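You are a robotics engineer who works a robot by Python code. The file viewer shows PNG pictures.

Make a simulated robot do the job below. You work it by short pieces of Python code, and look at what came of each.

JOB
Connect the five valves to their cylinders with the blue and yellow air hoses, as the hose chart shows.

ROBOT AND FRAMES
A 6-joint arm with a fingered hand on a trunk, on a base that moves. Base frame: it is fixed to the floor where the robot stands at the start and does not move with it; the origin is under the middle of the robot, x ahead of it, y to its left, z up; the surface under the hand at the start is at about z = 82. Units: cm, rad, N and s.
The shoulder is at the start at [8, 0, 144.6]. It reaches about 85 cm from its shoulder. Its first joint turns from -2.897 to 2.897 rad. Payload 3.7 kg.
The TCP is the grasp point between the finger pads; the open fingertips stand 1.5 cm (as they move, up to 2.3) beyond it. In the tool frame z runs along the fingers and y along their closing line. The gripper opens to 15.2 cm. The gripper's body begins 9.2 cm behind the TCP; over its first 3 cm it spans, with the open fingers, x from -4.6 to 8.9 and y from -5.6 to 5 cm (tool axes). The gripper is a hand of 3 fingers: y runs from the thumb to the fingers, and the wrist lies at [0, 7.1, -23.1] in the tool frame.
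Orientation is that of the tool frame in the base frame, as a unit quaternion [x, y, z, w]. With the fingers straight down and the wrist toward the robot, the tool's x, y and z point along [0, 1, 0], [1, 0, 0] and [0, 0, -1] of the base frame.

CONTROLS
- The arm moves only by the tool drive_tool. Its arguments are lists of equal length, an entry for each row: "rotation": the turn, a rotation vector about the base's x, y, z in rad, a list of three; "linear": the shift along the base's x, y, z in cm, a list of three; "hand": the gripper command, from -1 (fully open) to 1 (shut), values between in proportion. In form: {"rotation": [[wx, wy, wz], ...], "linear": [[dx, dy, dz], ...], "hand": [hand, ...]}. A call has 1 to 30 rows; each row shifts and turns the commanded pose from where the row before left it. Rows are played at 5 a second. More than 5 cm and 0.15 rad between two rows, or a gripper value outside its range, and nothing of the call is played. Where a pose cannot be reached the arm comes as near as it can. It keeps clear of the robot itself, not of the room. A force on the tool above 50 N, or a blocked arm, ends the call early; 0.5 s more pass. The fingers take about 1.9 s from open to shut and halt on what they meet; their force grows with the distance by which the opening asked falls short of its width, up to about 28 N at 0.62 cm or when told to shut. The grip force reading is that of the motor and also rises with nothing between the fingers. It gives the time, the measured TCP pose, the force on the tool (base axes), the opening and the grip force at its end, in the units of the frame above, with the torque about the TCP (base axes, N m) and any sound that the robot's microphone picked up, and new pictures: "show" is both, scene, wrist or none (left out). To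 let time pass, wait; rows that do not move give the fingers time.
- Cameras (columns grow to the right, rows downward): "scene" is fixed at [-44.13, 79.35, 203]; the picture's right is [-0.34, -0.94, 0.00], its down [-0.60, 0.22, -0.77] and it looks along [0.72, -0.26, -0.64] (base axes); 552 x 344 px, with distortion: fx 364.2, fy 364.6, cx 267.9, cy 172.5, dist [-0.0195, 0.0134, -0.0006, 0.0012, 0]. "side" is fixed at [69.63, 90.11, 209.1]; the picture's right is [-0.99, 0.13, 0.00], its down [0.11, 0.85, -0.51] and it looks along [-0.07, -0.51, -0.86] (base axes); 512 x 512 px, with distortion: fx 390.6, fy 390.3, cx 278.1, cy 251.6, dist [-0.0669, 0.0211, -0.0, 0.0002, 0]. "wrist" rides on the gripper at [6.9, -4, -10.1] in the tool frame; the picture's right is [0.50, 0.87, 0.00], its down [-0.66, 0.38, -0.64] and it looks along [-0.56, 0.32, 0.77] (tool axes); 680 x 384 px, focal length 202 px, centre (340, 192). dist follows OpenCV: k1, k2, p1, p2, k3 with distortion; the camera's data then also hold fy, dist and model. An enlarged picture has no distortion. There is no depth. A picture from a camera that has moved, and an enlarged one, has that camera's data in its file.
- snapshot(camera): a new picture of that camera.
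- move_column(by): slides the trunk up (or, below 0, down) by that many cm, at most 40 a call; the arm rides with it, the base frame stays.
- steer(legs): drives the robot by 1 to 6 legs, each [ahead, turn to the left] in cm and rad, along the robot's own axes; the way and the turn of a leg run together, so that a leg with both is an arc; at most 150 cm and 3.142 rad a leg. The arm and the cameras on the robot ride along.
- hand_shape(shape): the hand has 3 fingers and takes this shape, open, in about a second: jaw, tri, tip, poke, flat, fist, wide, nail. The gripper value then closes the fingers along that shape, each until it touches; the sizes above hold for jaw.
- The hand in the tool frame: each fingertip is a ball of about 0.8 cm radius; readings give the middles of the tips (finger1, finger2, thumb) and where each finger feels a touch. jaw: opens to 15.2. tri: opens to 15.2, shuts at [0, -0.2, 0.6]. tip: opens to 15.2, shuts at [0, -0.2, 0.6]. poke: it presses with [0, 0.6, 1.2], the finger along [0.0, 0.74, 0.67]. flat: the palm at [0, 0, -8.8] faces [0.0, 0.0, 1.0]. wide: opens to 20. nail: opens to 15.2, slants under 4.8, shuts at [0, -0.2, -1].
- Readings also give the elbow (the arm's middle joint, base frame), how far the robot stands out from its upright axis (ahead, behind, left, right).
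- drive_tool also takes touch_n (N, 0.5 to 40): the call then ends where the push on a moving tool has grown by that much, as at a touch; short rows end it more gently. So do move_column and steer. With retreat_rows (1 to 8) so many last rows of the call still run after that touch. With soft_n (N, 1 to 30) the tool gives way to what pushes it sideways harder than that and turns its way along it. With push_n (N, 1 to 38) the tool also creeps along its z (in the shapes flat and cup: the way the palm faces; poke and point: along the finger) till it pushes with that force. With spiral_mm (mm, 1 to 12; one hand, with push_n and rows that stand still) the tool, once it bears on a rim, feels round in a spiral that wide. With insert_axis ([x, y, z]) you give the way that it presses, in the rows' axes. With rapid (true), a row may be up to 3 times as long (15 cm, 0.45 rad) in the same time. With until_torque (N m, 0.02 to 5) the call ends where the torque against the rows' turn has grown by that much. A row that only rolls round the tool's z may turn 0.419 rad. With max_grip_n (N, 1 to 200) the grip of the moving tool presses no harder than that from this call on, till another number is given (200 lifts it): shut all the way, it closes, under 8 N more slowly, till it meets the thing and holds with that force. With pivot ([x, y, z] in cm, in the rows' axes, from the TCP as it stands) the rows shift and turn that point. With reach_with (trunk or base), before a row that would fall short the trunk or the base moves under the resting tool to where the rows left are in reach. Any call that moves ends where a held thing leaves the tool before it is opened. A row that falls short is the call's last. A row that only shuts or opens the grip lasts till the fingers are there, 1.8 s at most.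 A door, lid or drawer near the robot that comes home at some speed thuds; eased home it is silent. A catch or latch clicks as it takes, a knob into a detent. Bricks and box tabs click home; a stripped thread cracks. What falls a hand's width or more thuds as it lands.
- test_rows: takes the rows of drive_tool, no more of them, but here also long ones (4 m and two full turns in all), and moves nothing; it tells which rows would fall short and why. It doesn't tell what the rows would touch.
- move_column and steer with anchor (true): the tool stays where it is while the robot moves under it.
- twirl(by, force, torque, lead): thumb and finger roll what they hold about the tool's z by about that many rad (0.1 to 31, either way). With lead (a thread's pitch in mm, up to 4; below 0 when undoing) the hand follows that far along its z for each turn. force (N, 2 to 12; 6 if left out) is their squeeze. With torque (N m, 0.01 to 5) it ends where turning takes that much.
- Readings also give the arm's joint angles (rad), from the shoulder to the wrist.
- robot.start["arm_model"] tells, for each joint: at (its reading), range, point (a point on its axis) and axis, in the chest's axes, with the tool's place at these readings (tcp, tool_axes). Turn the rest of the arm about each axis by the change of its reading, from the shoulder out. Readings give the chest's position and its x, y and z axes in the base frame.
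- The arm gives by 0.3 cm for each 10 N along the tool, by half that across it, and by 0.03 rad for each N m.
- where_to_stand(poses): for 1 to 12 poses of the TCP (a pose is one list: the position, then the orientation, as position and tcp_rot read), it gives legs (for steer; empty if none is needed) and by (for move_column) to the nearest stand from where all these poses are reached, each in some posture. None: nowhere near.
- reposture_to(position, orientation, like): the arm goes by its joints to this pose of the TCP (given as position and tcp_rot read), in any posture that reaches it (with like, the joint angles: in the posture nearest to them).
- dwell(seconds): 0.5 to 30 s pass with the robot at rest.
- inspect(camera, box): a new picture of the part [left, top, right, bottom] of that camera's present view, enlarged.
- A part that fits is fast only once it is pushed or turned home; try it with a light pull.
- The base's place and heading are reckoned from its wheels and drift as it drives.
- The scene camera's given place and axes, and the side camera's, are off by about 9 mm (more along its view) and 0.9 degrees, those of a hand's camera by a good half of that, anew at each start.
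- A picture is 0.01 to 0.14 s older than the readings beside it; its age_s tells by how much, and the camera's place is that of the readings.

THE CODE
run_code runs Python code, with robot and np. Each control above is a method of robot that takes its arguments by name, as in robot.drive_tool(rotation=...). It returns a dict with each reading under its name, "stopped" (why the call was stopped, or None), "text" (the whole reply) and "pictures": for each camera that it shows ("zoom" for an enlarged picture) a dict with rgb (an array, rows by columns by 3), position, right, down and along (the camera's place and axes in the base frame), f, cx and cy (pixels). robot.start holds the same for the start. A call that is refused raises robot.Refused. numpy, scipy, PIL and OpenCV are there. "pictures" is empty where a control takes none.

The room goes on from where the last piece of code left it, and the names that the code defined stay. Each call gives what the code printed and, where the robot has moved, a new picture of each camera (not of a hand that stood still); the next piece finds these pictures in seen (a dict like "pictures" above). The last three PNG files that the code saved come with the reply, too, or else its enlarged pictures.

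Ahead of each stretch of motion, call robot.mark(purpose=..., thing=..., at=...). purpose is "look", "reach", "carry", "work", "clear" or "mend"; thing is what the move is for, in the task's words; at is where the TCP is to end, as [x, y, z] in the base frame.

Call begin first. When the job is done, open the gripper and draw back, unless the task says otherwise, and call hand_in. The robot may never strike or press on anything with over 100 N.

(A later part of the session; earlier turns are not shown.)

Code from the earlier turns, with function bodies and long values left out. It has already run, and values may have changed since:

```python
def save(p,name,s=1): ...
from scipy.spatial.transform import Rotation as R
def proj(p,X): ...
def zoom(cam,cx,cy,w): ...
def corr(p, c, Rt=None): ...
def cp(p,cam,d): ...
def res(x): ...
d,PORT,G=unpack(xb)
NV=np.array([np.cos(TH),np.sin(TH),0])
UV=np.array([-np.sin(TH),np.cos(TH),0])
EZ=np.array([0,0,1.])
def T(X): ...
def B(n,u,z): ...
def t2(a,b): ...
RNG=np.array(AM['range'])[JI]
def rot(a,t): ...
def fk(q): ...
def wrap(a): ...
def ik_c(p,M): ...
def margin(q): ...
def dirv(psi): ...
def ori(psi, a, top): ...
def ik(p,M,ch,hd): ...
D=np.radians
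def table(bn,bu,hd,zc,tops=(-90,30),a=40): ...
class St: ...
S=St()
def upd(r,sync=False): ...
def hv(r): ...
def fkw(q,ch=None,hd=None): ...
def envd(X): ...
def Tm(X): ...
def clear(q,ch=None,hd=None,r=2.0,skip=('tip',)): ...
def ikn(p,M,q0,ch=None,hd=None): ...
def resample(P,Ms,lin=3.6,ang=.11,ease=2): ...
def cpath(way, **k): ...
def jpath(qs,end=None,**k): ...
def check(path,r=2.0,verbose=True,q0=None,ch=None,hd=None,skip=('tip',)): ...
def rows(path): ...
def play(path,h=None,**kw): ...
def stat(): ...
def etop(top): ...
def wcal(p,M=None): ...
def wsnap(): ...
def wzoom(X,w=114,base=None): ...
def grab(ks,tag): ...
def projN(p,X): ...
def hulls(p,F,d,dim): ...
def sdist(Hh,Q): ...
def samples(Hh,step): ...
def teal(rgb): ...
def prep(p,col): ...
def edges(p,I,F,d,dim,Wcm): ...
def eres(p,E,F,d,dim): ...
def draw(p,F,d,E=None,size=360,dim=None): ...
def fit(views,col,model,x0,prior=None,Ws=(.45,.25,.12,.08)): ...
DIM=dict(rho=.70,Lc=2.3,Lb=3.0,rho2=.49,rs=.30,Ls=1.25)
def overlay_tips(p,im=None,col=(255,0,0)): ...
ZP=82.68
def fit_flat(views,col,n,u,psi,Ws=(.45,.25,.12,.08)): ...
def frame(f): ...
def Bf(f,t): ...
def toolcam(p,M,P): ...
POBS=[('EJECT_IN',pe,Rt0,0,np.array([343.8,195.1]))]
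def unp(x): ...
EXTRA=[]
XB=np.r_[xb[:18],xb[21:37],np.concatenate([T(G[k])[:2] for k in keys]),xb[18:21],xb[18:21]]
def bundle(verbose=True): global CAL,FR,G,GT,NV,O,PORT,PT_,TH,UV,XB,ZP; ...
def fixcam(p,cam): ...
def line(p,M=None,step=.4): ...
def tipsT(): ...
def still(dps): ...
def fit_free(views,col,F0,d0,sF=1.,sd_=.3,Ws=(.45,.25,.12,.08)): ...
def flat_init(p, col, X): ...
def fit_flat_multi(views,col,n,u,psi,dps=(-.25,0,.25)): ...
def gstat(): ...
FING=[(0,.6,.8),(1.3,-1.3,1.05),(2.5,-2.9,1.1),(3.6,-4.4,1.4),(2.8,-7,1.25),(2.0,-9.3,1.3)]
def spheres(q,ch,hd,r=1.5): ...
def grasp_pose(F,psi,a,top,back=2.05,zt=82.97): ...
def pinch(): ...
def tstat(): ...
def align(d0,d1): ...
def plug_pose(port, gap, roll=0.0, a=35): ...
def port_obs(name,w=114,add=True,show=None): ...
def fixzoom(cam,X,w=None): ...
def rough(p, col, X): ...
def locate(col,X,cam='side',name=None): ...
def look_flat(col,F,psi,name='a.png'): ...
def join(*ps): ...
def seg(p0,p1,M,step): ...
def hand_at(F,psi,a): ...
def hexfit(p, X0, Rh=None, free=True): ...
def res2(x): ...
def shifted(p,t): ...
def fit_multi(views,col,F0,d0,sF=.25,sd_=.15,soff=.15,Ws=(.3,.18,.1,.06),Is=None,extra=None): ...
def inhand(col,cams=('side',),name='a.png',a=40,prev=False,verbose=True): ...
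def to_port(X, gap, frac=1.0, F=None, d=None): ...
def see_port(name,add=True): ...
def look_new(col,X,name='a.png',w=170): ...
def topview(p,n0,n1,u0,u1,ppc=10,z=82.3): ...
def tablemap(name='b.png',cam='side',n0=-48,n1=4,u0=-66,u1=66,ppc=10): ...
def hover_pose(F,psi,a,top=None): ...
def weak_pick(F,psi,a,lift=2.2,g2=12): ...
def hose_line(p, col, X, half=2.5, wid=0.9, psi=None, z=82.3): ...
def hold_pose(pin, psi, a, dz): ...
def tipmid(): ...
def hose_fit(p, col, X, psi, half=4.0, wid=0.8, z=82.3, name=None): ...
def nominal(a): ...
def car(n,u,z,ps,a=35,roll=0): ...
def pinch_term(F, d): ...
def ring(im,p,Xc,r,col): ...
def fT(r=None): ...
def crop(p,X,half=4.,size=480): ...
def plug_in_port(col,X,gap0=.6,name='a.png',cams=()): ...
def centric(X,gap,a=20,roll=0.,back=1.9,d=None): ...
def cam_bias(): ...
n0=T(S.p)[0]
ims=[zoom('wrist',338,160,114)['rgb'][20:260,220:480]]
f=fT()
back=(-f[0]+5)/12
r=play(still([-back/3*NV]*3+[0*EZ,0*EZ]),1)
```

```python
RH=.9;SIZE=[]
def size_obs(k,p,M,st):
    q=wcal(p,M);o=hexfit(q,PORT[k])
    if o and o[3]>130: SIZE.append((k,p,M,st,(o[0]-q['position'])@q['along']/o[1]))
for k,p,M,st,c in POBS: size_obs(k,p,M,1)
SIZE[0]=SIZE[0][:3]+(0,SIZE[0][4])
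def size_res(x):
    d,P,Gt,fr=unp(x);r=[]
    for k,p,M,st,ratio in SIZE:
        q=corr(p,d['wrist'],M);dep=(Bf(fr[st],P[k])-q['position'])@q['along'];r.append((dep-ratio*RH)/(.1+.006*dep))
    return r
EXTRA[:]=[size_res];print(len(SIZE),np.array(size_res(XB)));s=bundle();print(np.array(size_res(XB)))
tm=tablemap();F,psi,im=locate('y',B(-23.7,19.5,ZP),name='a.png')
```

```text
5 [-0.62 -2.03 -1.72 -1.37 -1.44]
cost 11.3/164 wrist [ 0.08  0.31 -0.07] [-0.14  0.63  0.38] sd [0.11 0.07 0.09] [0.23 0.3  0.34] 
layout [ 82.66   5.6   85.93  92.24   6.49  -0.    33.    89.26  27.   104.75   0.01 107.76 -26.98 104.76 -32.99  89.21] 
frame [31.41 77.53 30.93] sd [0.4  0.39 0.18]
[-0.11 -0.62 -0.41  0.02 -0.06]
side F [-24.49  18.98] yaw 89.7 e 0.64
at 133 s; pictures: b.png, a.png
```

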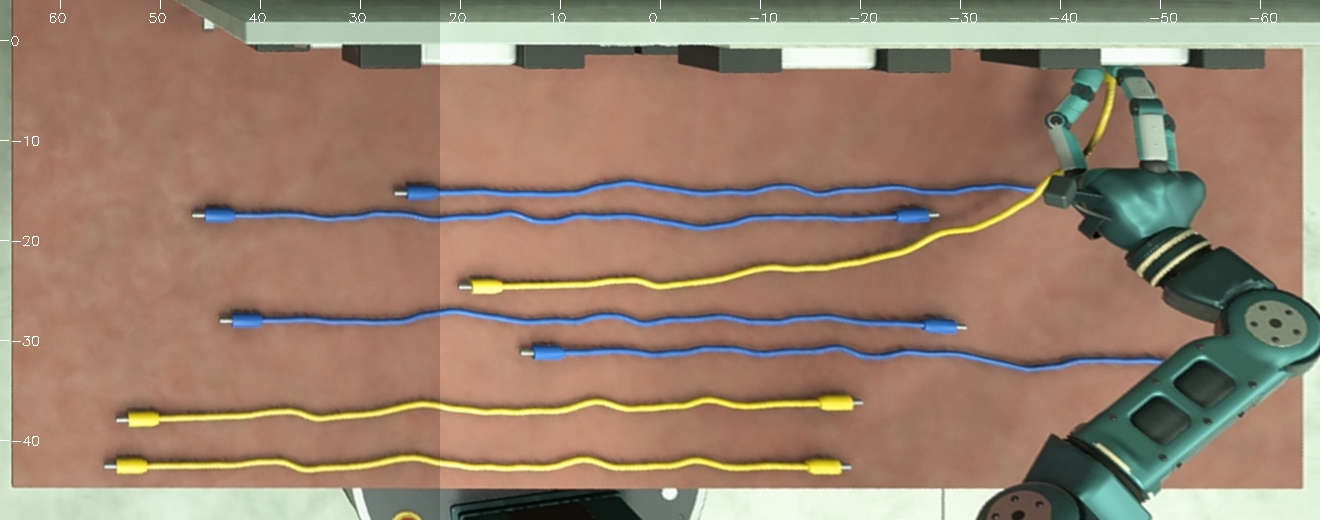

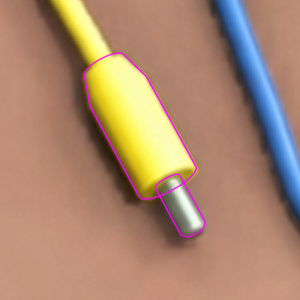

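```python
def key_poses(F,psi,C,cps,port,top,roll=0,a=35,rc=None):
    old=S.top;S.top=top;nominal(a);K=[hover_pose(F,psi,D(a)),grasp_pose(F,psi,D(a),top)]
    if C is not None: K.append(hold_pose(C,cps,D(a),0))
    K+=[plug_pose(port,3,D(roll),a),plug_pose(port,-.6,D(roll),a),centric(PORT[port],0,22,roll if rc is None else rc)];S.top=old;return K
def survey(F,psi,C,cps,port,tops=(30,-90),zcs=(124,129,134,139,144,148),rolls=(0,),ch0=None,hd=None):
    Ft,dt=S.Ft,S.dt
    for top in tops:
        for roll in rolls:
            K=key_poses(F,psi,C,cps,port,top,roll)
            for zc in zcs:
                ch=(S.ch if ch0 is None else ch0).copy();ch[2]=zc;s=f'top {top} roll {roll} zc {zc}: '
                for p,M in K:
                    qs=[q for q in ik(p,M,ch,S.hd if hd is None else hd)]
                    if not qs: s+='  far       ';continue
                    q=min(qs,key=lambda q:q[4]);s+='%5.2f/%.1f/%.0f '%(margin(q),q[2],clear(q,ch,hd,1.5,('tip','finger'))[0])
                print(s,q[3:] if qs else '')
    S.Ft,S.dt=Ft,dt
C=B(-17.6,18,82.3);survey(F,psi,C,D(90),'3I')
```

```text
top 30 roll 0 zc 124: -0.45/1.8/5 -0.37/1.7/4 -0.28/1.4/4  0.41/2.0/3  0.45/1.8/4  0.74/1.8/3  [ 0.62 -1.26  0.71]
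top 30 roll 0 zc 129: -0.34/1.6/7 -0.25/1.5/4 -0.15/1.2/4  0.56/1.8/7  0.60/1.7/7  0.90/1.7/4  [ 0.67 -1.11  0.59]
top 30 roll 0 zc 134: -0.21/1.5/7 -0.10/1.4/4  0.02/0.9/4  0.72/1.7/7  0.74/1.5/7  1.04/1.5/4  [ 0.74 -0.96  0.45]
top 30 roll 0 zc 139: -0.06/1.3/7  0.06/1.1/4  0.28/0.5/4  0.87/1.5/7  0.90/1.3/7  1.19/1.2/4  [ 0.86 -0.82  0.26]
top 30 roll 0 zc 144:  0.13/1.0/7  0.28/0.8/4   far        1.02/1.3/7  1.06/1.1/7  0.89/0.9/4  [ 1.07 -0.68 -0.03]
top 30 roll 0 zc 148:  0.33/0.7/7   far         far        0.99/1.0/7  0.77/0.8/7  0.37/0.4/4  [ 1.52 -0.59 -0.57]
top -90 roll 0 zc 124:  0.45/1.8/3  0.47/1.7/2  0.48/1.4/3  0.64/1.9/2  0.62/1.8/3  0.39/1.6/1  [-2.47 -0.32 -0.71]
top -90 roll 0 zc 129:  0.44/1.6/6  0.45/1.5/4  0.46/1.2/4  0.83/1.7/6  0.94/1.6/6  0.15/1.4/2  [-2.71 -0.49 -0.45]
top -90 roll 0 zc 134:  0.42/1.4/7  0.43/1.2/4  0.44/0.9/4  0.67/1.5/7  0.57/1.4/7  0.03/1.1/2  [-2.83 -0.7  -0.31]
top -90 roll 0 zc 139:  0.40/1.1/7  0.41/0.9/4   far        0.29/1.3/7  0.21/1.1/7 -0.04/0.7/2  [-2.9  -0.99 -0.2 ]
top -90 roll 0 zc 144:  0.38/0.7/7   far         far        0.10/0.9/7  0.03/0.7/7   far        
top -90 roll 0 zc 148:   far         far         far       -0.01/0.3/7   far         far
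at 133 s; pictures: none, as the robot has not moved
```

```python
def column(zc):
    dz=zc-S.ch[2]
    if abs(dz)<.8: return
    c0=S.ch[2];r=upd(robot.move_column(by=float(dz)));S.cp=S.cp+dz*EZ
    if r['stopped']: print('STOP:',r['stopped']);upd(r,True)
def transit(p,M,vias=(),lin=4.2,ang=.125,r=1.6):
    qs=[];q=S.q
    for w in list(vias)+[(p,M)]: q=ikn(w[0],w[1],q);qs.append(q)
    P,Ms=jpath(qs,lin=lin,ang=ang);t=np.arange(1,len(P)+1)/len(P);P=P+np.outer(t,p-P[-1])
    Ms=R.from_rotvec(np.outer(t,R.from_matrix(M@Ms[-1].T).as_rotvec())).as_matrix()@Ms
    o=check((P,Ms),r);print('  low',Tm(P)[:,2].min().round(1),'n max',Tm(P)[:,0].max().round(1));return (P,Ms),o
robot.mark(purpose='clear',thing='yellow air hose',at=(S.cp-2*NV+11*EZ).tolist())
r=play(still([.3*NV,.15*NV,0*EZ,0*EZ,-.3*NV,-.7*NV+.2*EZ,-1.0*NV+.5*EZ]),[1]+[hv(2.3)]*6,max_grip_n=5);gstat()
save(zoom('wrist',335,165,170),'a.png')
column(140.3);stat()
A_=D(35);Fg=F.copy();ph,Mh=hover_pose(Fg,psi-D(7),D(33));ph=ph-.8*EZ
pth,o=transit(ph,Mh,vias=[(B(-20,-8,97),ori(D(35),D(25),30))])
```

```text
F [0.32 0.   0.  ] w 2.87 g 0.0 tips r [2.28 2.27 2.29] z [0.62 0.61 0.59] touch None 
T [ -4.93 -39.27 101.55] err [ 0.03  0.01 -0.08] 0.002 F [-0.73  0.03 -0.7 ] q [ 0.98  0.57  1.15  0.8  -1.57 -0.23] zc 140.36 tips r [2.28 2.27 2.29] z [0.62 0.61 0.59] grip 0.0 
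rows 18 joint margin -0.09 max step 0.11 clear (3.0, 'finger', 'table', 17) end q [ 0.01  0.21  1.27  0.68 -1.94 -0.49]
  low 86.2 n max -5.5
at 137 s; pictures: scene, wrist, side, a.png
```

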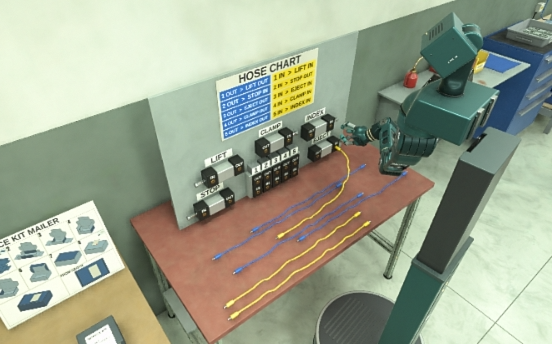

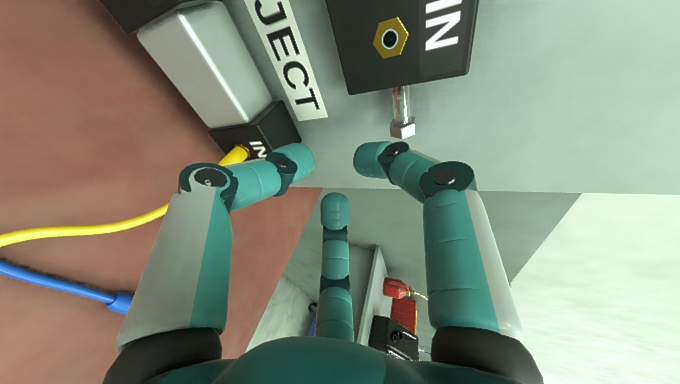

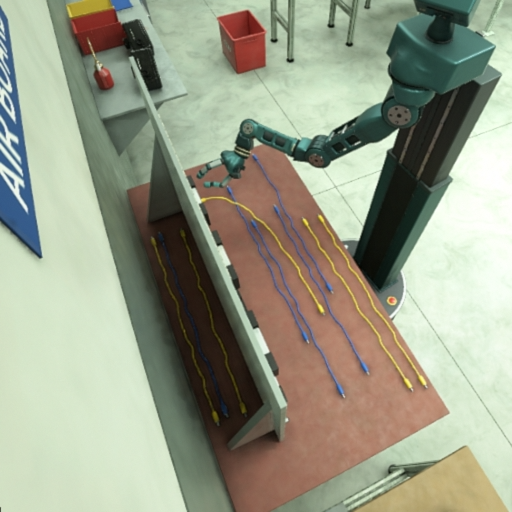

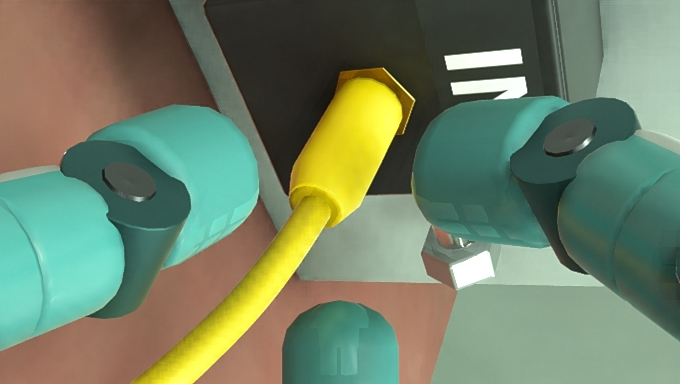

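```python
USED={'EJECT_IN'}
def harvest(maxd=32):
    S.wp=wsnap();b=wcal(S.wp);got=[]
    for k,X in PORT.items():
        dep=(X-b['position'])@b['along']
        if k in USED or dep<5 or np.linalg.norm(X-b['position'])>maxd: continue
        uv=proj(b,X)
        if not(25<uv[0]<655 and 20<uv[1]<364) or (X-b['position'])@NV<.3*np.linalg.norm(X-b['position']): continue
        if teal(S.wp['rgb'][int(uv[1])-3:int(uv[1])+4,int(uv[0])-3:int(uv[0])+4]).mean()>.3: continue
        p=wzoom(X);q=wcal(p)
        try: o=hexfit(q,X,RH)
        except Exception: o=None
        if o and o[2]<1.7 and np.linalg.norm(o[0]-X)<1.2 and o[3]>.85*len(samples(projN(q,X+RH*np.array([np.sin(a)*UV+np.cos(a)*EZ for a in np.arange(6)*np.pi/3])),2.)[0]):
            POBS.append((k,p,S.M.copy(),S.st,proj(q,o[0])));SIZE.append((k,p,S.M.copy(),S.st,(o[0]-q['position'])@q['along']/RH));got.append((k,(T(o[0])-PT_[k]).round(2).tolist()))
    print('ports',got)
harvest()
pth,o=transit(ph,Mh,vias=[(B(-16,-6,93),ori(D(30),D(24),30))])
if o and o[0]>.02:
    robot.mark(purpose='reach',thing='yellow air hose',at=ph.tolist())
    r=play(pth,hv(1.62));stat();F,psi=look_flat('y',Fg,psi)
    pz=wcal(wzoom(C,260));o=hose_fit(pz,'b',C,D(90),name='b.png');print(o and (T(o[0]),np.degrees(o[1]),o[2:]))
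```

```text
ports []
rows 19 joint margin 0.07 max step 0.09 clear (3.0, 'finger', 'table', 18) end q [ 0.01  0.21  1.27  0.68 -1.94 -0.49]
  low 86.2 n max -5.2
T [-24.85  16.32  85.82] err [-0.06  0.23 -0.34] 0.006 F [ 0.32 -0.63  0.6 ] q [ 0.01  0.2   1.26  0.68 -1.93 -0.49] zc 140.36 tips r [1.61 1.6  1.73] z [0.62 0.64 0.62] grip 0.1 
flat [-24.4   19.17] yaw 90.2 shift [0.09 0.19] inl 80 e 0.52
(array([-17.5,  18. ,  82.3]), np.float64(94.45014721196571), (np.float64(-0.097839996177892), (np.float64(-3.4), np.float64(3.8), 298)))
at 141 s; pictures: scene, wrist, side, a.png, b.png
```

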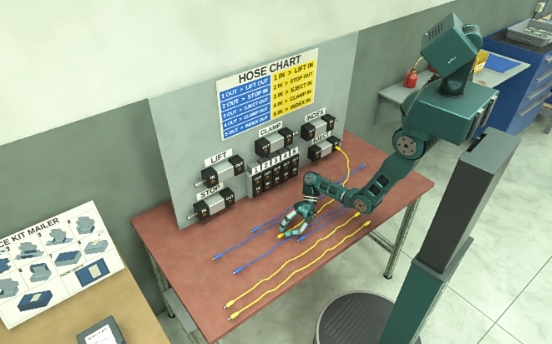

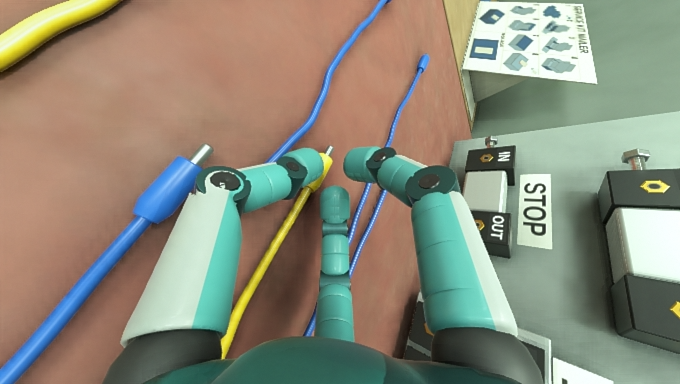

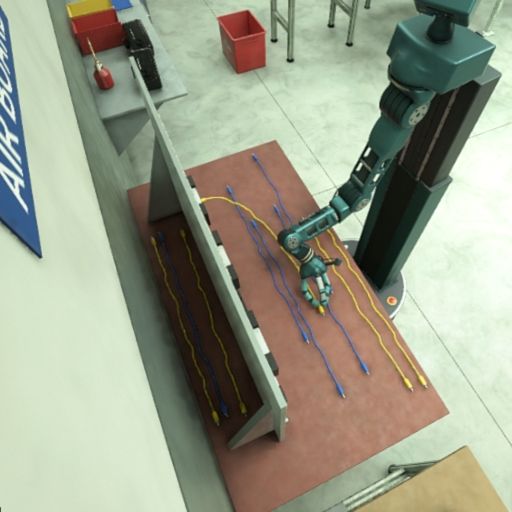

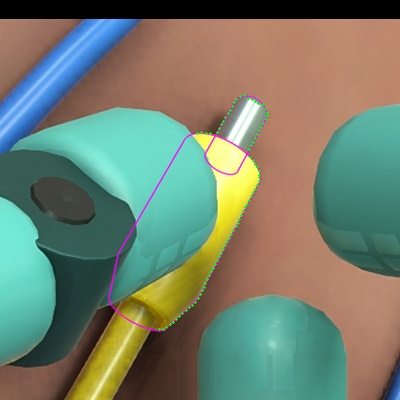

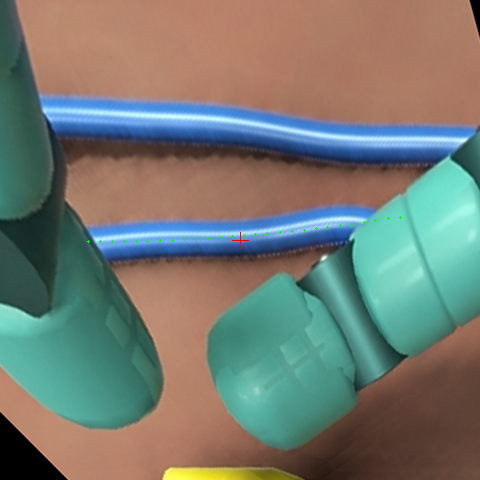

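```python
import types
g=globals()
names=[k for k,v in g.items() if isinstance(v,types.FunctionType)]
print(names)
print(robot.snapshot(camera='side')['text'][:600])
```

```text
['save', 'ray', 'proj', 'onplane', 'tri', 'least_squares', 'zoom', 'brass', 'cmask', 'disk', 'body_blob', 'corr', 'unpack', 'cp', 'res', 'T', 'B', 't2', 'rot', 'fk', 'wrap', 'ik_c', 'margin', 'dirv', 'ori', 'ik', 'table', 'upd', 'hv', 'fkw', 'envd', 'Tm', 'spheres', 'clear', 'ikn', 'resample', 'cpath', 'jpath', 'check', 'rows', 'play', 'stat', 'etop', 'grasp_pose', 'wcal', 'wsnap', 'wzoom', 'grab', 'projN', 'hulls', 'sdist', 'samples', 'teal', 'prep', 'edges', 'eres', 'draw', 'fit', 'model', 'overlay_tips', 'fit_flat', 'frame', 'Bf', 'toolcam', 'unp', 'res2', 'bundle', 'fixcam', 'line', 'tipsT', 'still', 'pinch', 'fit_free', 'flat_init', 'fit_flat_multi', 'gstat', 'tstat', 'inhand', 'align', 'plug_pose', 'port_obs', 'fixzoom', 'rough', 'locate', 'look_flat', 'join', 'seg', 'hand_at', 'hexfit', 'shifted', 'fit_multi', 'pinch_term', 'to_port', 'see_port', 'look_new', 'topview', 'tablemap', 'hover_pose', 'weak_pick', 'hose_line', 'hold_pose', 'tipmid', 'hose_fit', 'nominal', 'car', 'ring', 'fT', 'crop', 'plug_in_port', 'centric', 'cam_bias', 'size_obs', 'size_res', 'key_poses', 'survey', 'column', 'transit', 'harvest']
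save (p, name, s=1)
ray (p, u, v)
proj (p, X)
onplane (p, u, v, n=(0, 0, 1), c=82)
tri (rs)
least_squares (fun, x0, jac='2-point', bounds=(-inf, inf), method='trf', ftol=1e-08, xtol=1e-08, gtol=1e-08, x_scale=None, loss='linear', f_scale=1.0, diff_step=None, tr_solver=None, tr_options=None, jac_sparsity=None, max_nfev=None, verbose=0, args=(), kwargs=None, callback=None, workers=None)
zoom (cam, cx, cy, w)
brass (p, minA=15)
cmask (rgb, col)
disk (r)
body_blob (p, X, col)
corr (p, c, Rt=None)
unpack (x)
cp (p, cam, d)
res (x)
T (X)
B (n, u, z)
t2 (a, b)
rot (a, t)
fk (q)
wrap (a)
ik_c (p, M)
margin (q)
dirv (psi)
ori (psi, a, top)
ik (p, M, ch, hd)
table (bn, bu, hd, zc, tops=(-90, 30), a=40)
upd (r, sync=False)
hv (r)
fkw (q, ch=None, hd=None)
envd (X)
Tm (X)
spheres (q, ch, hd, r=1.5)
clear (q, ch=None, hd=None, r=2.0, skip=('tip',))
ikn (p, M, q0, ch=None, hd=None)
resample (P, Ms, lin=3.6, ang=0.11, ease=2)
cpath (way, **k)
jpath (qs, end=None, **k)
check (path, r=2.0, verbose=True, q0=None, ch=None, hd=None, skip=('tip',))
rows (path)
play (path, h=None, **kw)
stat ()
etop (top)
grasp_pose (F, psi, a, top, back=2.05, zt=82.97)
wcal (p, M=None)
wsnap ()
wzoom (X, w=114, base=None)
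grab (ks, tag)
projN (p, X)
hulls (p, F, d, dim)
sdist (Hh, Q)
samples (Hh, step)
teal (rgb)
prep (p, col)
edges (p, I, F, d, dim, Wcm)
eres (p, E, F, d, dim)
draw (p, F, d, E=None, size=360, dim=None)
fit (views, col, model, x0, prior=None, Ws=(0.45, 0.25, 0.12, 0.08))
model (x)
overlay_tips (p, im=None, col=(255, 0, 0))
fit_flat (views, col, n, u, psi, Ws=(0.45, 0.25, 0.12, 0.08))
frame (f)
Bf (f, t)
toolcam (p, M, P)
unp (x)
res2 (x)
bundle (verbose=True)
fixcam (p, cam)
line (p, M=None, step=0.4)
tipsT ()
still (dps)
pinch ()
fit_free (views, col, F0, d0, sF=1.0, sd_=0.3, Ws=(0.45, 0.25, 0.12, 0.08))
flat_init (p, col, X)
fit_flat_multi (views, col, n, u, psi, dps=(-0.25, 0, 0.25))
gstat ()
tstat ()
inhand (col, cams=('side',), name='a.png', a=40, prev=False, verbose=True)
align (d0, d1)
plug_pose (port, gap, roll=0.0, a=35)
port_obs (name, w=114, add=True, show=None)
fixzoom (cam, X, w=None)
rough (p, col, X)
locate (col, X, cam='side', name=None)
look_flat (col, F, psi, name='a.png')
join (*ps)
seg (p0, p1, M, step)
hand_at (F, psi, a)
hexfit (p, X0, Rh=None, free=True)
shifted (p, t)
fit_multi (views, col, F0, d0, sF=0.25, sd_=0.15, soff=0.15, Ws=(0.3, 0.18, 0.1, 0.06), Is=None, extra=None)
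pinch_term (F, d)
to_port (X, gap, frac=1.0, F=None, d=None)
see_port (name, add=True)
look_new (col, X, name='a.png', w=170)
topview (p, n0, n1, u0, u1, ppc=10, z=82.3)
tablemap (name='b.png', cam='side', n0=-48, n1=4, u0=-66, u1=66, ppc=10)
hover_pose (F, psi, a, top=None)
hose_line (p, col, X, half=2.5, wid=0.9, psi=None, z=82.3)
hold_pose (pin, psi, a, dz)
tipmid ()
hose_fit (p, col, X, psi, half=4.0, wid=0.8, z=82.3, name=None)
nominal (a)
car (n, u, z, ps, a=35, roll=0)
ring (im, p, Xc, r, col)
fT (r=None)
crop (p, X, half=4.0, size=480)
plug_in_port (col, X, gap0=0.6, name='a.png', cams=())
centric (X, gap, a=20, roll=0.0, back=1.9, d=None)
cam_bias ()
size_obs (k, p, M, st)
size_res (x)
key_poses (F, psi, C, cps, port, top, roll=0, a=35, rc=None)
survey (F, psi, C, cps, port, tops=(30, -90), zcs=(124, 129, 134, 139, 144, 148), rolls=(0,), ch0=None, hd=None)
column (zc)
transit (p, M, vias=(), lin=4.2, ang=0.125, r=1.6)
harvest (maxd=32)
taken
at 141 s; pictures: none, as the robot has not moved
```

```python
print(DIM, FING, RNG)
tablemap()
S.wp=wsnap(); save(S.wp,'a.png',2) if True else None
print(S.r.keys())
```

```text
{'rho': 0.7, 'Lc': 2.3, 'Lb': 3.0, 'rho2': 0.49, 'rs': 0.3, 'Ls': 1.25} [(0, 0.6, 0.8), (1.3, -1.3, 1.05), (2.5, -2.9, 1.1), (3.6, -4.4, 1.4), (2.8, -7, 1.25), (2.0, -9.3, 1.3)] [[-2.86  2.86]
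 [-1.15  2.16]
 [ 0.03  2.57]
 [-2.86  2.86]
 [-2.01  0.96]
 [-3.    3.  ]]
dict_keys(['stopped', 'text', 'time', 'position', 'tcp_rot', 'force', 'torque', 'grip_width', 'finger_force', 'shape', 'fingertips', 'joint angles', 'elbow', "joints allow a turn about the tool's z of", 'trunk travel left (down, up)', 'robot x, y, heading', 'stands out', 'chest position', 'chest axes', 'pictures'])
at 141 s; pictures: b.png, a.png
```

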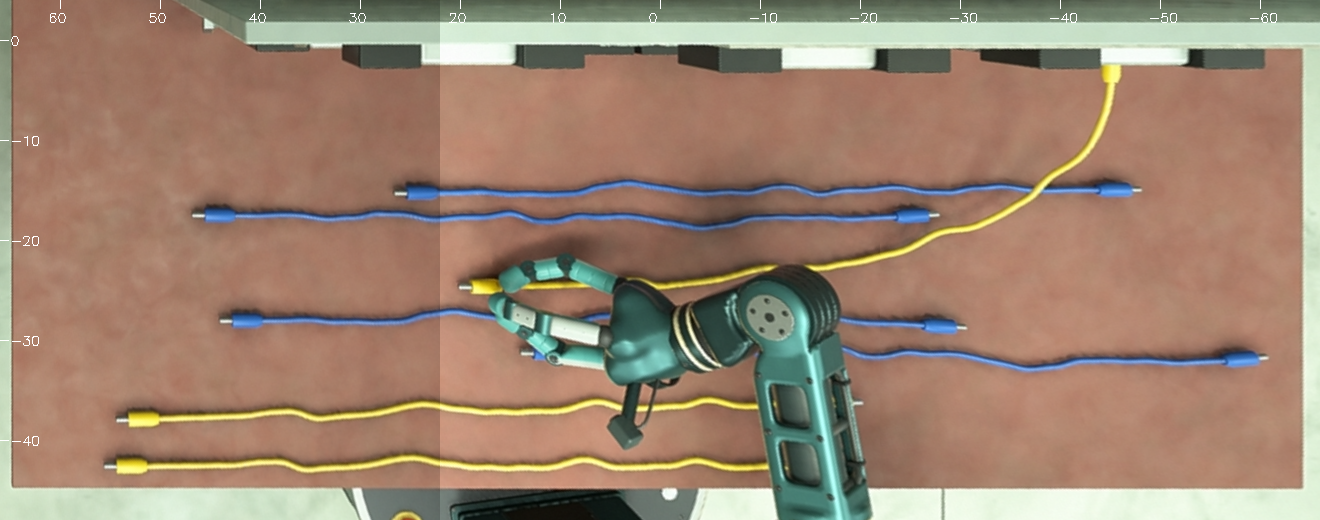

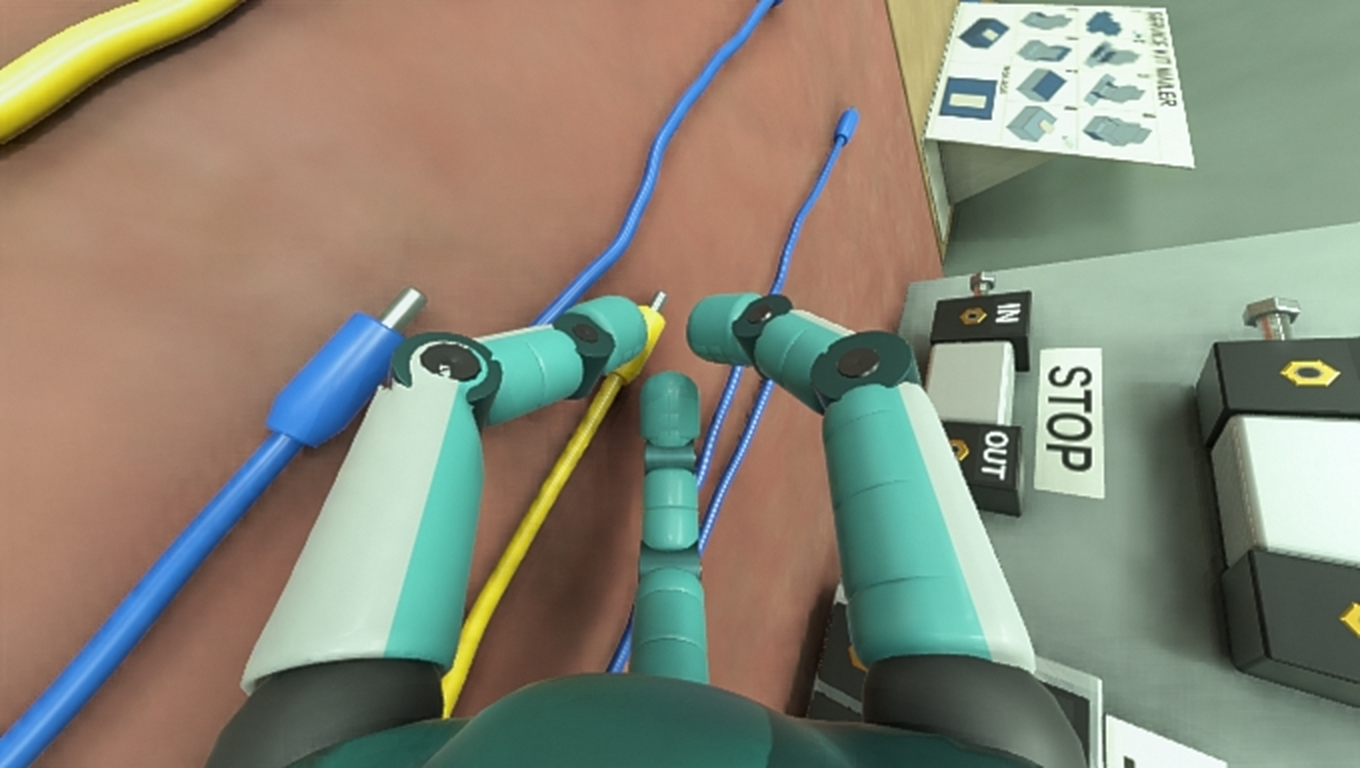

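```python
F,psi=look_flat('y',F,psi)
for ps in(83,85,87,90):
    for a in(33,35):
        pg,Mg=grasp_pose(F,D(ps),D(a),30);q=ikn(pg,Mg,S.q);print(ps,a,'margin %.2f'%margin(q),clear(q,r=1.6,skip=('tip','finger')))
ps_=fixzoom('side',B(-17.5,19,82.3),120)
for u in(17,19,20,21,22):
    o=hose_fit(ps_,'b',B(-17.5,u,82.3),D(90),half=3.,name='b.png' if u==20 else None);print(u,T(o[0]),np.degrees(o[1]),o[2:])
    o=hose_fit(wcal(S.wp),'b',B(-17.5,u,82.3),D(90),half=3.);print('  wrist',None if o is None else (T(o[0]),np.degrees(o[1]),o[2:]))
```

```text
flat [-24.4   19.18] yaw 90.2 shift [0. 0.] inl 81 e 0.44
83 33 margin 0.16 (3.5, 'palm', 'table')
83 35 margin 0.15 (3.8, 'palm', 'table')
85 33 margin 0.15 (3.5, 'palm', 'table')
85 35 margin 0.14 (3.8, 'palm', 'table')
87 33 margin 0.14 (3.5, 'palm', 'table')
87 35 margin 0.13 (3.8, 'palm', 'table')
90 33 margin 0.13 (3.5, 'palm', 'table')
90 35 margin 0.12 (3.8, 'palm', 'table')
17 [-17.51  17.    82.3 ] 94.70746012576554 (np.float64(0.010059691593037231), (np.float64(-2.9), np.float64(3.0), 124))
  wrist (array([-17.43,  17.  ,  82.3 ]), np.float64(93.88722975903585), (np.float64(-0.06714588268339056), (np.float64(-2.0), np.float64(3.0), 85)))
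19 [-17.64  19.    82.3 ] 92.65297806175211 (np.float64(0.13526926929867394), (np.float64(-3.0), np.float64(3.0), 124))
  wrist (array([-17.55,  19.  ,  82.3 ]), np.float64(92.90476351425811), (np.float64(0.04882015868649459), (np.float64(-2.9), np.float64(2.9), 99)))
20 [-17.67  20.    82.3 ] 92.72660590554865 (np.float64(0.16936731515384273), (np.float64(-3.0), np.float64(3.0), 127))
  wrist (array([-17.59,  20.  ,  82.3 ]), np.float64(92.40168105702541), (np.float64(0.09042328422358166), (np.float64(-3.0), np.float64(1.9), 81)))
21 [-17.73  21.    82.3 ] 92.45265194891438 (np.float64(0.23109087911314571), (np.float64(-2.9), np.float64(3.0), 129))
  wrist (array([-17.64,  21.  ,  82.3 ]), np.float64(92.68598460469387), (np.float64(0.13639818775711435), (np.float64(-3.0), np.float64(0.9), 62)))
22 [-17.81  22.    82.3 ] 89.96950087113593 (np.float64(0.31051434654045396), (np.float64(-3.0), np.float64(3.0), 133))
  wrist (array([-17.7,  22. ,  82.3]), np.float64(93.43316420368441), (np.float64(0.2025071151438227), (np.float64(-2.9), np.float64(-0.1), 45)))
at 141 s; pictures: a.png, b.png
```

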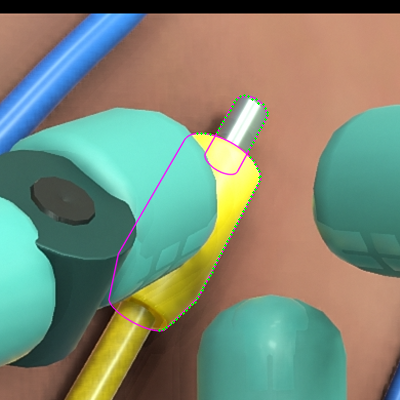

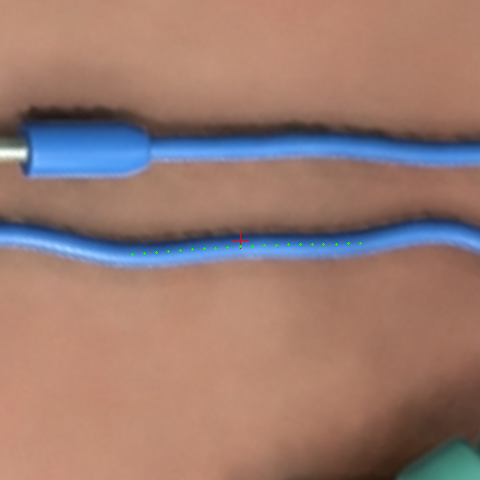

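```python
def weak_pick(F,psi,a,g=5):
    pg,Mg=grasp_pose(F,psi,a,S.top,back=2.05)
    r=play(join(line(pg+1.0*EZ,Mg,.7),seg(pg+1.0*EZ,pg-.3*EZ,Mg,.26)),touch_n=3.5);zt=tipsT()[:,2];S.ztouch=np.sort(zt)[:2].mean()
    r=play(still([0*EZ]*4),hv(1.24),max_grip_n=g);print('pinch: tips z %.2f'%S.ztouch,end=' ');gstat()
    t=S.r.get('touch');return bool(t) and sum(v is not None for v in t)>=2
robot.mark(purpose='reach',thing='yellow hose plug',at=grasp_pose(F,psi,A_,30)[0].tolist())
ok=weak_pick(F,psi,A_);print(ok);tstat()
C=B(-17.57,19,82.3);cps=D(92.7)
if ok:
    ph,Mh=hold_pose(C,cps,A_,1.2)
    robot.mark(purpose='carry',thing='yellow hose plug',at=ph.tolist())
    path=cpath([(S.cp+1.3*EZ,S.cM),(ph+.1*EZ,Mh)],lin=1.2,ang=.05,ease=2);check(path,1.3)
    play(path,max_grip_n=8);tstat()
    S.sink=.3;inhand('y',cams=(),a=35)
    S.wp=wsnap();save(S.wp,'b.png',2)
```

```text
STOP: stopped in row 8: the force on the tool changed by as much as was asked; the commanded pose now lies on the row's line, as far along as the tool got
pinch: tips z 83.00 F [-1.16 -0.67  0.5 ] w 1.34 g 2.6 tips r [1.02 1.6  1.49] z [0.41 0.6  0.58] touch [None, [-1.14, 0.25, 0.68], [-0.39, -1.0, 0.66]] 
True
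F [-1.16 -0.67  0.5 ] w 1.34 g 2.6 tips r [1.02 1.6  1.49] z [0.41 0.6  0.58] touch [None, [-1.14, 0.25, 0.68], [-0.39, -1.0, 0.66]] 
 tips [[-24.43, 18.15, 84.59], [-23.01, 17.27, 82.99], [-25.74, 17.33, 83.11]] touch [[-23.62, 17.29, 82.89], [-25.08, 17.3, 82.93]]
row 7 too far
F [ 0.48 -0.47  0.3 ] w 1.24 g 8.1 tips r [0.38 1.45 1.42] z [0.1  0.56 0.66] touch [None, [-1.07, 0.17, 0.69], [-0.3, -0.97, 0.65]] 
 tips [[-18.26, 19.02, 85.31], [-16.96, 18.84, 84.15], [-19.46, 18.8, 84.12]] touch [[-17.53, 18.84, 83.97], [-18.91, 18.79, 84.08]]
in hand: moved [-0.11 -0.09 -0.02] turned 1.8 beta 36.8 inl [34] | yaw 93.3 pitch 1.9 tip [-18.41  21.95  83.76] offs []
at 146 s; pictures: scene, wrist, side, a.png, b.png
```

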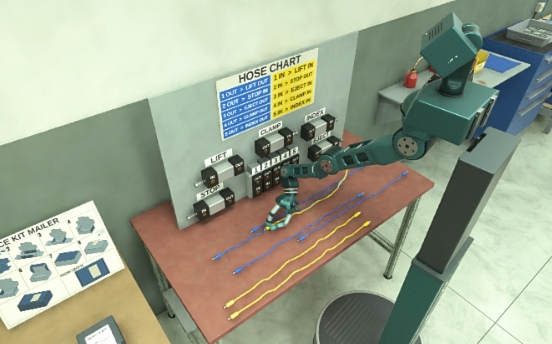

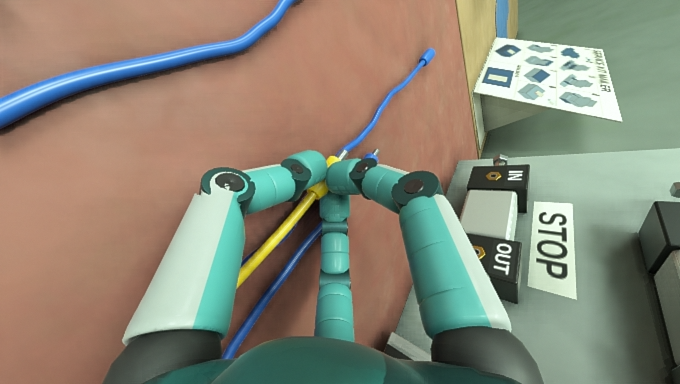

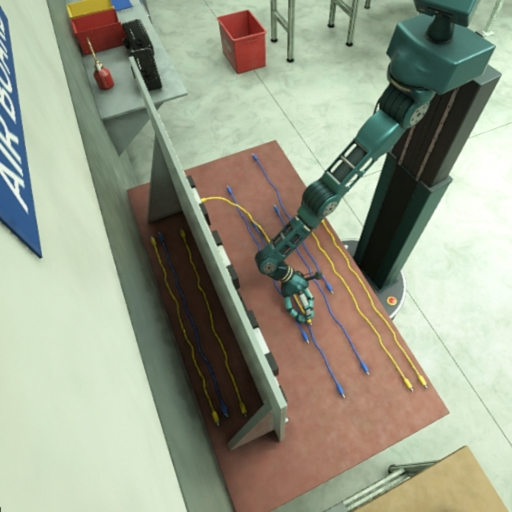

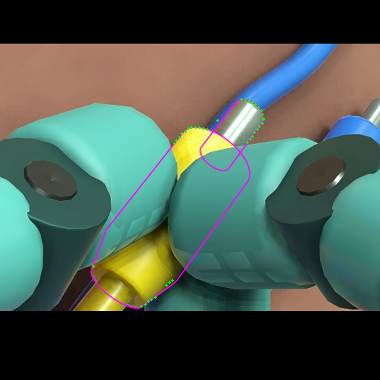

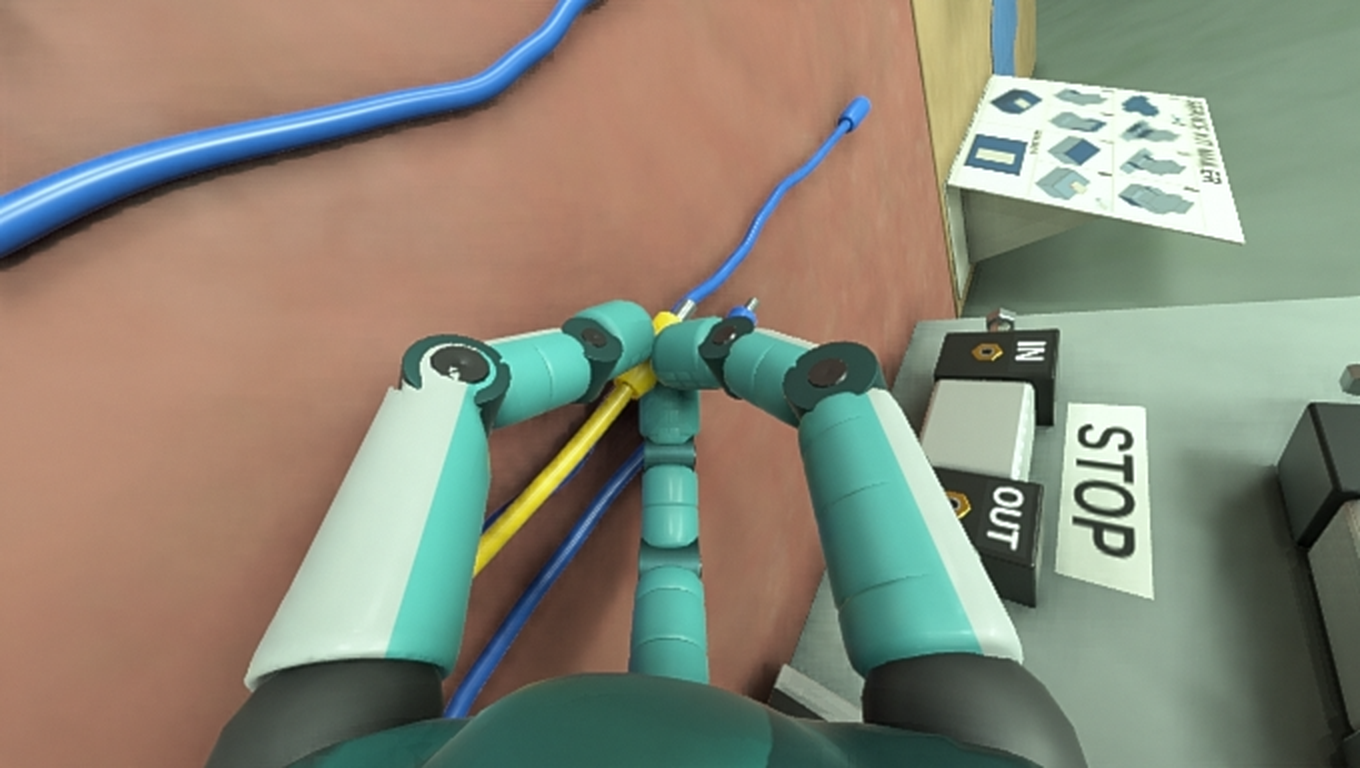

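```python
stat();print(S.r['text'])
for zc in(140.4,138,136,134):
    ch=S.ch.copy();ch[2]=zc
    for (n,u,ps) in((-17.57,19,92.7),(-17.57,19,88),(-17.45,17,93),(-17.45,17,88)):
        out=[]
        for dz in(1.2,0):
            p_,M_=hold_pose(B(n,u,82.3),D(ps),A_,dz);q=ikn(p_,M_,S.q,ch);out.append(None if q is None else (round(margin(q),2),q.round(2).tolist()))
        print(zc,n,u,ps,out)
```

```text
T [-18.21  18.72  85.06] err [-0.54 -0.43 -0.2 ] 0.008 F [ 0.48 -0.47  0.3 ] q [-0.05  0.77  0.23  0.54 -1.61 -0.84] zc 140.37 tips r [0.38 1.45 1.42] z [0.1  0.56 0.66] grip 8.1 
time: 146.1
position: [54.43, 43.11, 85.06]
tcp_rot: [0.295, 0.836, 0.351, -0.301]
force: [0.6, -0.3, 0.3]
torque: [-0.01, 0.03, 0.0]
grip_width: 1.24
finger_force: 8.1
shape: tip
fingertips: [[0.34, 0.16, 0.1], [-1.25, 0.73, 0.56], [0.02, -1.42, 0.66]]
touch: [-, [-1.07, 0.17, 0.69], [-0.3, -0.97, 0.65]]
joint angles: [-0.051, 0.771, 0.0, 0.229, 0.538, -1.606, -0.845]
elbow: [48.65, 20.24, 118.55]
out of reach, approached as far as the arm can: row 8 (row 8: the arm is stretched; short by 0.4 cm and 0.0 rad)
joints allow a turn about the tool's z of: [0.0, 0.0]
trunk travel left (down, up): [-76.4, 7.6]
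robot x, y, heading: [18.53, 4.05, 0.444]
stands out: [60.1, 26.8, 30.4, 30.4]
chest position: [18.11, 4.11, 140.37]
chest axes: [[0.9023, 0.4312, -0.0003], [-0.4312, 0.9023, -0.0001], [0.0003, 0.0002, 1.0]]
140.4 -17.57 19 92.7 [None, None]
140.4 -17.57 19 88 [(np.float64(0.3), [-0.05, 0.63, 0.54, 0.59, -1.71, -0.69]), None]
140.4 -17.45 17 93 [None, None]
140.4 -17.45 17 88 [(np.float64(0.26), [-0.0, 0.61, 0.57, 0.57, -1.74, -0.72]), (np.float64(0.26), [-0.0, 0.72, 0.29, 0.56, -1.6, -0.81])]
138 -17.57 19 92.7 [(np.float64(0.18), [-0.05, 0.64, 0.62, 0.56, -1.82, -0.71]), (np.float64(0.28), [-0.05, 0.7, 0.44, 0.55, -1.73, -0.77])]
138 -17.57 19 88 [(np.float64(0.16), [-0.05, 0.55, 0.78, 0.61, -1.85, -0.6]), (np.float64(0.22), [-0.05, 0.58, 0.68, 0.6, -1.79, -0.64])]
138 -17.45 17 93 [(np.float64(0.15), [-0.01, 0.63, 0.63, 0.54, -1.85, -0.74]), (np.float64(0.25), [-0.01, 0.69, 0.47, 0.52, -1.76, -0.8])]
138 -17.45 17 88 [(np.float64(0.13), [-0.0, 0.54, 0.8, 0.59, -1.88, -0.63]), (np.float64(0.19), [-0.0, 0.57, 0.7, 0.58, -1.82, -0.67])]
136 -17.57 19 92.7 [(np.float64(0.08), [-0.05, 0.59, 0.79, 0.58, -1.93, -0.63]), (np.float64(0.14), [-0.05, 0.62, 0.69, 0.57, -1.87, -0.67])]
136 -17.57 19 88 [(np.float64(0.07), [-0.05, 0.52, 0.92, 0.63, -1.93, -0.53]), (np.float64(0.12), [-0.05, 0.54, 0.84, 0.62, -1.89, -0.57])]
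136 -17.45 17 93 [(np.float64(0.05), [-0.01, 0.59, 0.8, 0.56, -1.96, -0.67]), (np.float64(0.11), [-0.01, 0.61, 0.71, 0.54, -1.9, -0.71])]
136 -17.45 17 88 [(np.float64(0.04), [-0.0, 0.51, 0.93, 0.61, -1.97, -0.57]), (np.float64(0.09), [-0.0, 0.53, 0.86, 0.6, -1.92, -0.6])]
134 -17.57 19 92.7 [(np.float64(-0.01), [-0.05, 0.56, 0.92, 0.61, -2.01, -0.57]), (np.float64(0.04), [-0.05, 0.58, 0.85, 0.59, -1.97, -0.61])]
134 -17.57 19 88 [(np.float64(-0.0), [-0.05, 0.5, 1.03, 0.65, -2.01, -0.47]), (np.float64(0.04), [-0.05, 0.51, 0.97, 0.64, -1.97, -0.51])]
134 -17.45 17 93 [(np.float64(-0.04), [-0.01, 0.56, 0.93, 0.58, -2.04, -0.61]), (np.float64(0.01), [-0.01, 0.57, 0.86, 0.57, -1.99, -0.65])]
134 -17.45 17 88 [(np.float64(-0.03), [-0.0, 0.5, 1.04, 0.64, -2.04, -0.51]), (np.float64(0.01), [-0.0, 0.5, 0.98, 0.62, -2.0, -0.54])]
at 146 s; pictures: none, as the robot has not moved
```

```python
def play(path,h=None,force=False,**kw):
    if not force:
        o=check(path,1.3,verbose=False)
        if o is None or o[0]<-.01: raise Exception('path not reachable %s'%(o,))
    w,l=rows(path);n=len(l);h=S.h if h is None else h
    H=np.full(n,h) if np.isscalar(h) else np.array(h)
    for i in range(0,n,30):
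        r=robot.drive_tool(rotation=w[i:i+30].tolist(),linear=l[i:i+30].tolist(),hand=[float(v) for v in H[i:i+30]],**kw)
        j=min(n,i+30)-1;short='out of reach' in r['text'];upd(r,bool(r['stopped']) or short);S.h=float(H[j])
        if r.get('heard'): print('HEARD',r['heard'])
        if short: print('SHORT:',[l for l in r['text'].split('\n') if 'out of reach' in l]);return r
        if r['stopped']:
            if 'changed by as much' not in r['stopped']: print('STOP:',r['stopped'])
            return r
        S.cp=path[0][j].copy();S.cM=path[1][j].copy()
    return r
r=upd(robot.move_column(by=-2.5,anchor=True),True);print(r['stopped']);stat();tstat()
S.wp=wsnap();o=hose_fit(wcal(S.wp),'b',B(-17.6,22,82.3),D(92),half=5.,name='b.png');print(None if o is None else (T(o[0]),np.degrees(o[1]),o[2:]))
F_,d_=inhand('y',cams=(),a=35)
```

```text
None
T [-18.22  18.74  85.01] err [0. 0. 0.] 0.000 F [ 0.09  0.6  -0.4 ] q [-0.05  0.86  0.04  0.54 -1.52 -0.89] zc 139.7 tips r [0.38 1.45 1.42] z [0.1  0.56 0.66] grip 8.0 
F [ 0.09  0.6  -0.4 ] w 1.18 g 8.0 tips r [0.38 1.45 1.42] z [0.1  0.56 0.66] touch [None, [-1.05, 0.24, 0.67], [-0.44, -1.02, 0.77]] 
 tips [[-18.26, 19.03, 85.26], [-16.96, 18.85, 84.1], [-19.46, 18.81, 84.07]] touch [[-17.49, 18.87, 83.98], [-18.89, 18.82, 83.84]]
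(array([-17.88,  21.99,  82.3 ]), np.float64(81.14892432675772), (np.float64(0.28127725913840523), (np.float64(0.2), np.float64(5.0), 59)))
in hand: moved [-0.16 -0.06 -0.08] turned 1.8 beta 36.8 inl [33] | yaw 93.1 pitch 1.8 tip [-18.37  21.89  83.72] offs []
at 147 s; pictures: scene, wrist, side, b.png, a.png
```

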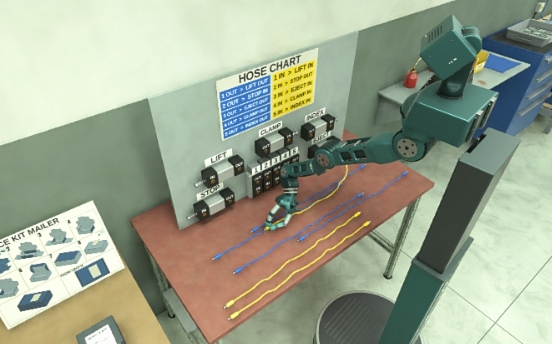

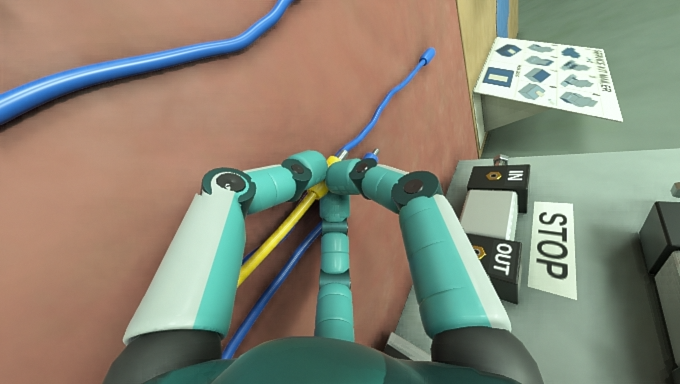

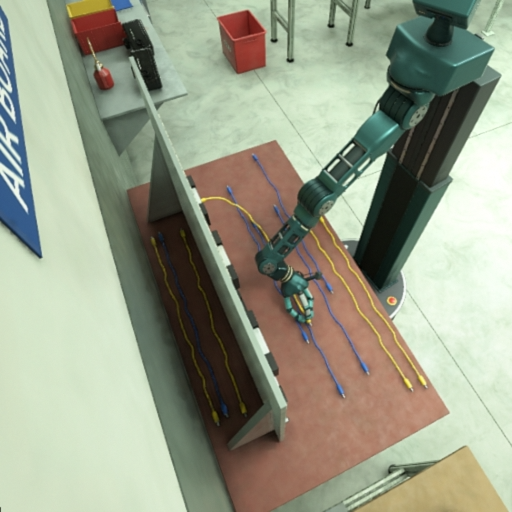

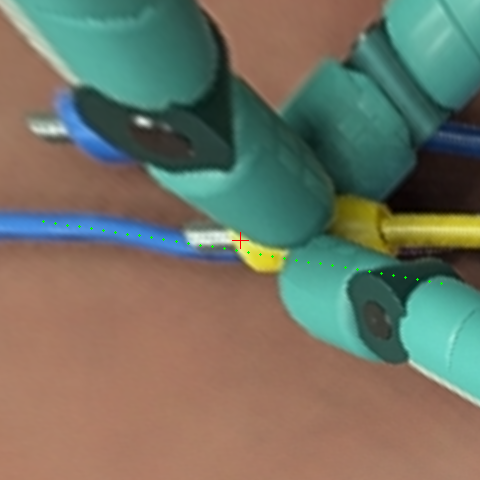

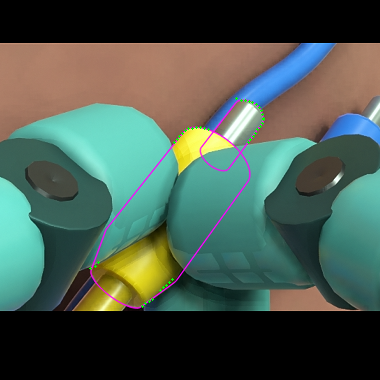

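```python
print(S.r['text'])
ph,Mh=hold_pose(B(-17.5,17.5,82.3),D(90),A_,1.1)
for zc in(139.7,138,137):
    ch=S.ch.copy();ch[2]=zc
    print(zc,[ikn(ph-dz*EZ,Mh,S.q,ch) for dz in(0,1.3)])
```

```text
time: 147.1
position: [54.42, 43.12, 85.01]
tcp_rot: [0.295, 0.837, 0.35, -0.301]
force: [-0.1, 0.6, -0.4]
torque: [-0.03, 0.03, 0.04]
grip_width: 1.18
finger_force: 8.0
shape: tip
fingertips: [[0.34, 0.16, 0.1], [-1.25, 0.73, 0.56], [0.02, -1.42, 0.66]]
touch: [-, [-1.05, 0.24, 0.67], [-0.44, -1.02, 0.77]]
joint angles: [-0.052, 0.859, 0.0, 0.045, 0.538, -1.524, -0.892]
elbow: [50.14, 21.0, 120.05]
out of reach, approached as far as the arm can: row 1
trunk travel left (down, up): [-75.7, 8.3]
robot x, y, heading: [18.53, 4.05, 0.444]
stands out: [60.2, 26.8, 30.4, 30.4]
chest position: [18.27, 4.1, 139.7]
chest axes: [[0.9023, 0.4312, 0.0], [-0.4312, 0.9023, 0.0], [0.0, 0.0, 1.0]]
139.7 [array([-0.02,  0.62,  0.57,  0.56, -1.76, -0.73]), None]
138 [array([-0.02,  0.57,  0.74,  0.58, -1.87, -0.66]), array([-0.02,  0.61,  0.62,  0.56, -1.79, -0.71])]
137 [array([-0.02,  0.55,  0.82,  0.59, -1.91, -0.63]), array([-0.02,  0.58,  0.72,  0.57, -1.85, -0.67])]
at 147 s; pictures: none, as the robot has not moved
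```

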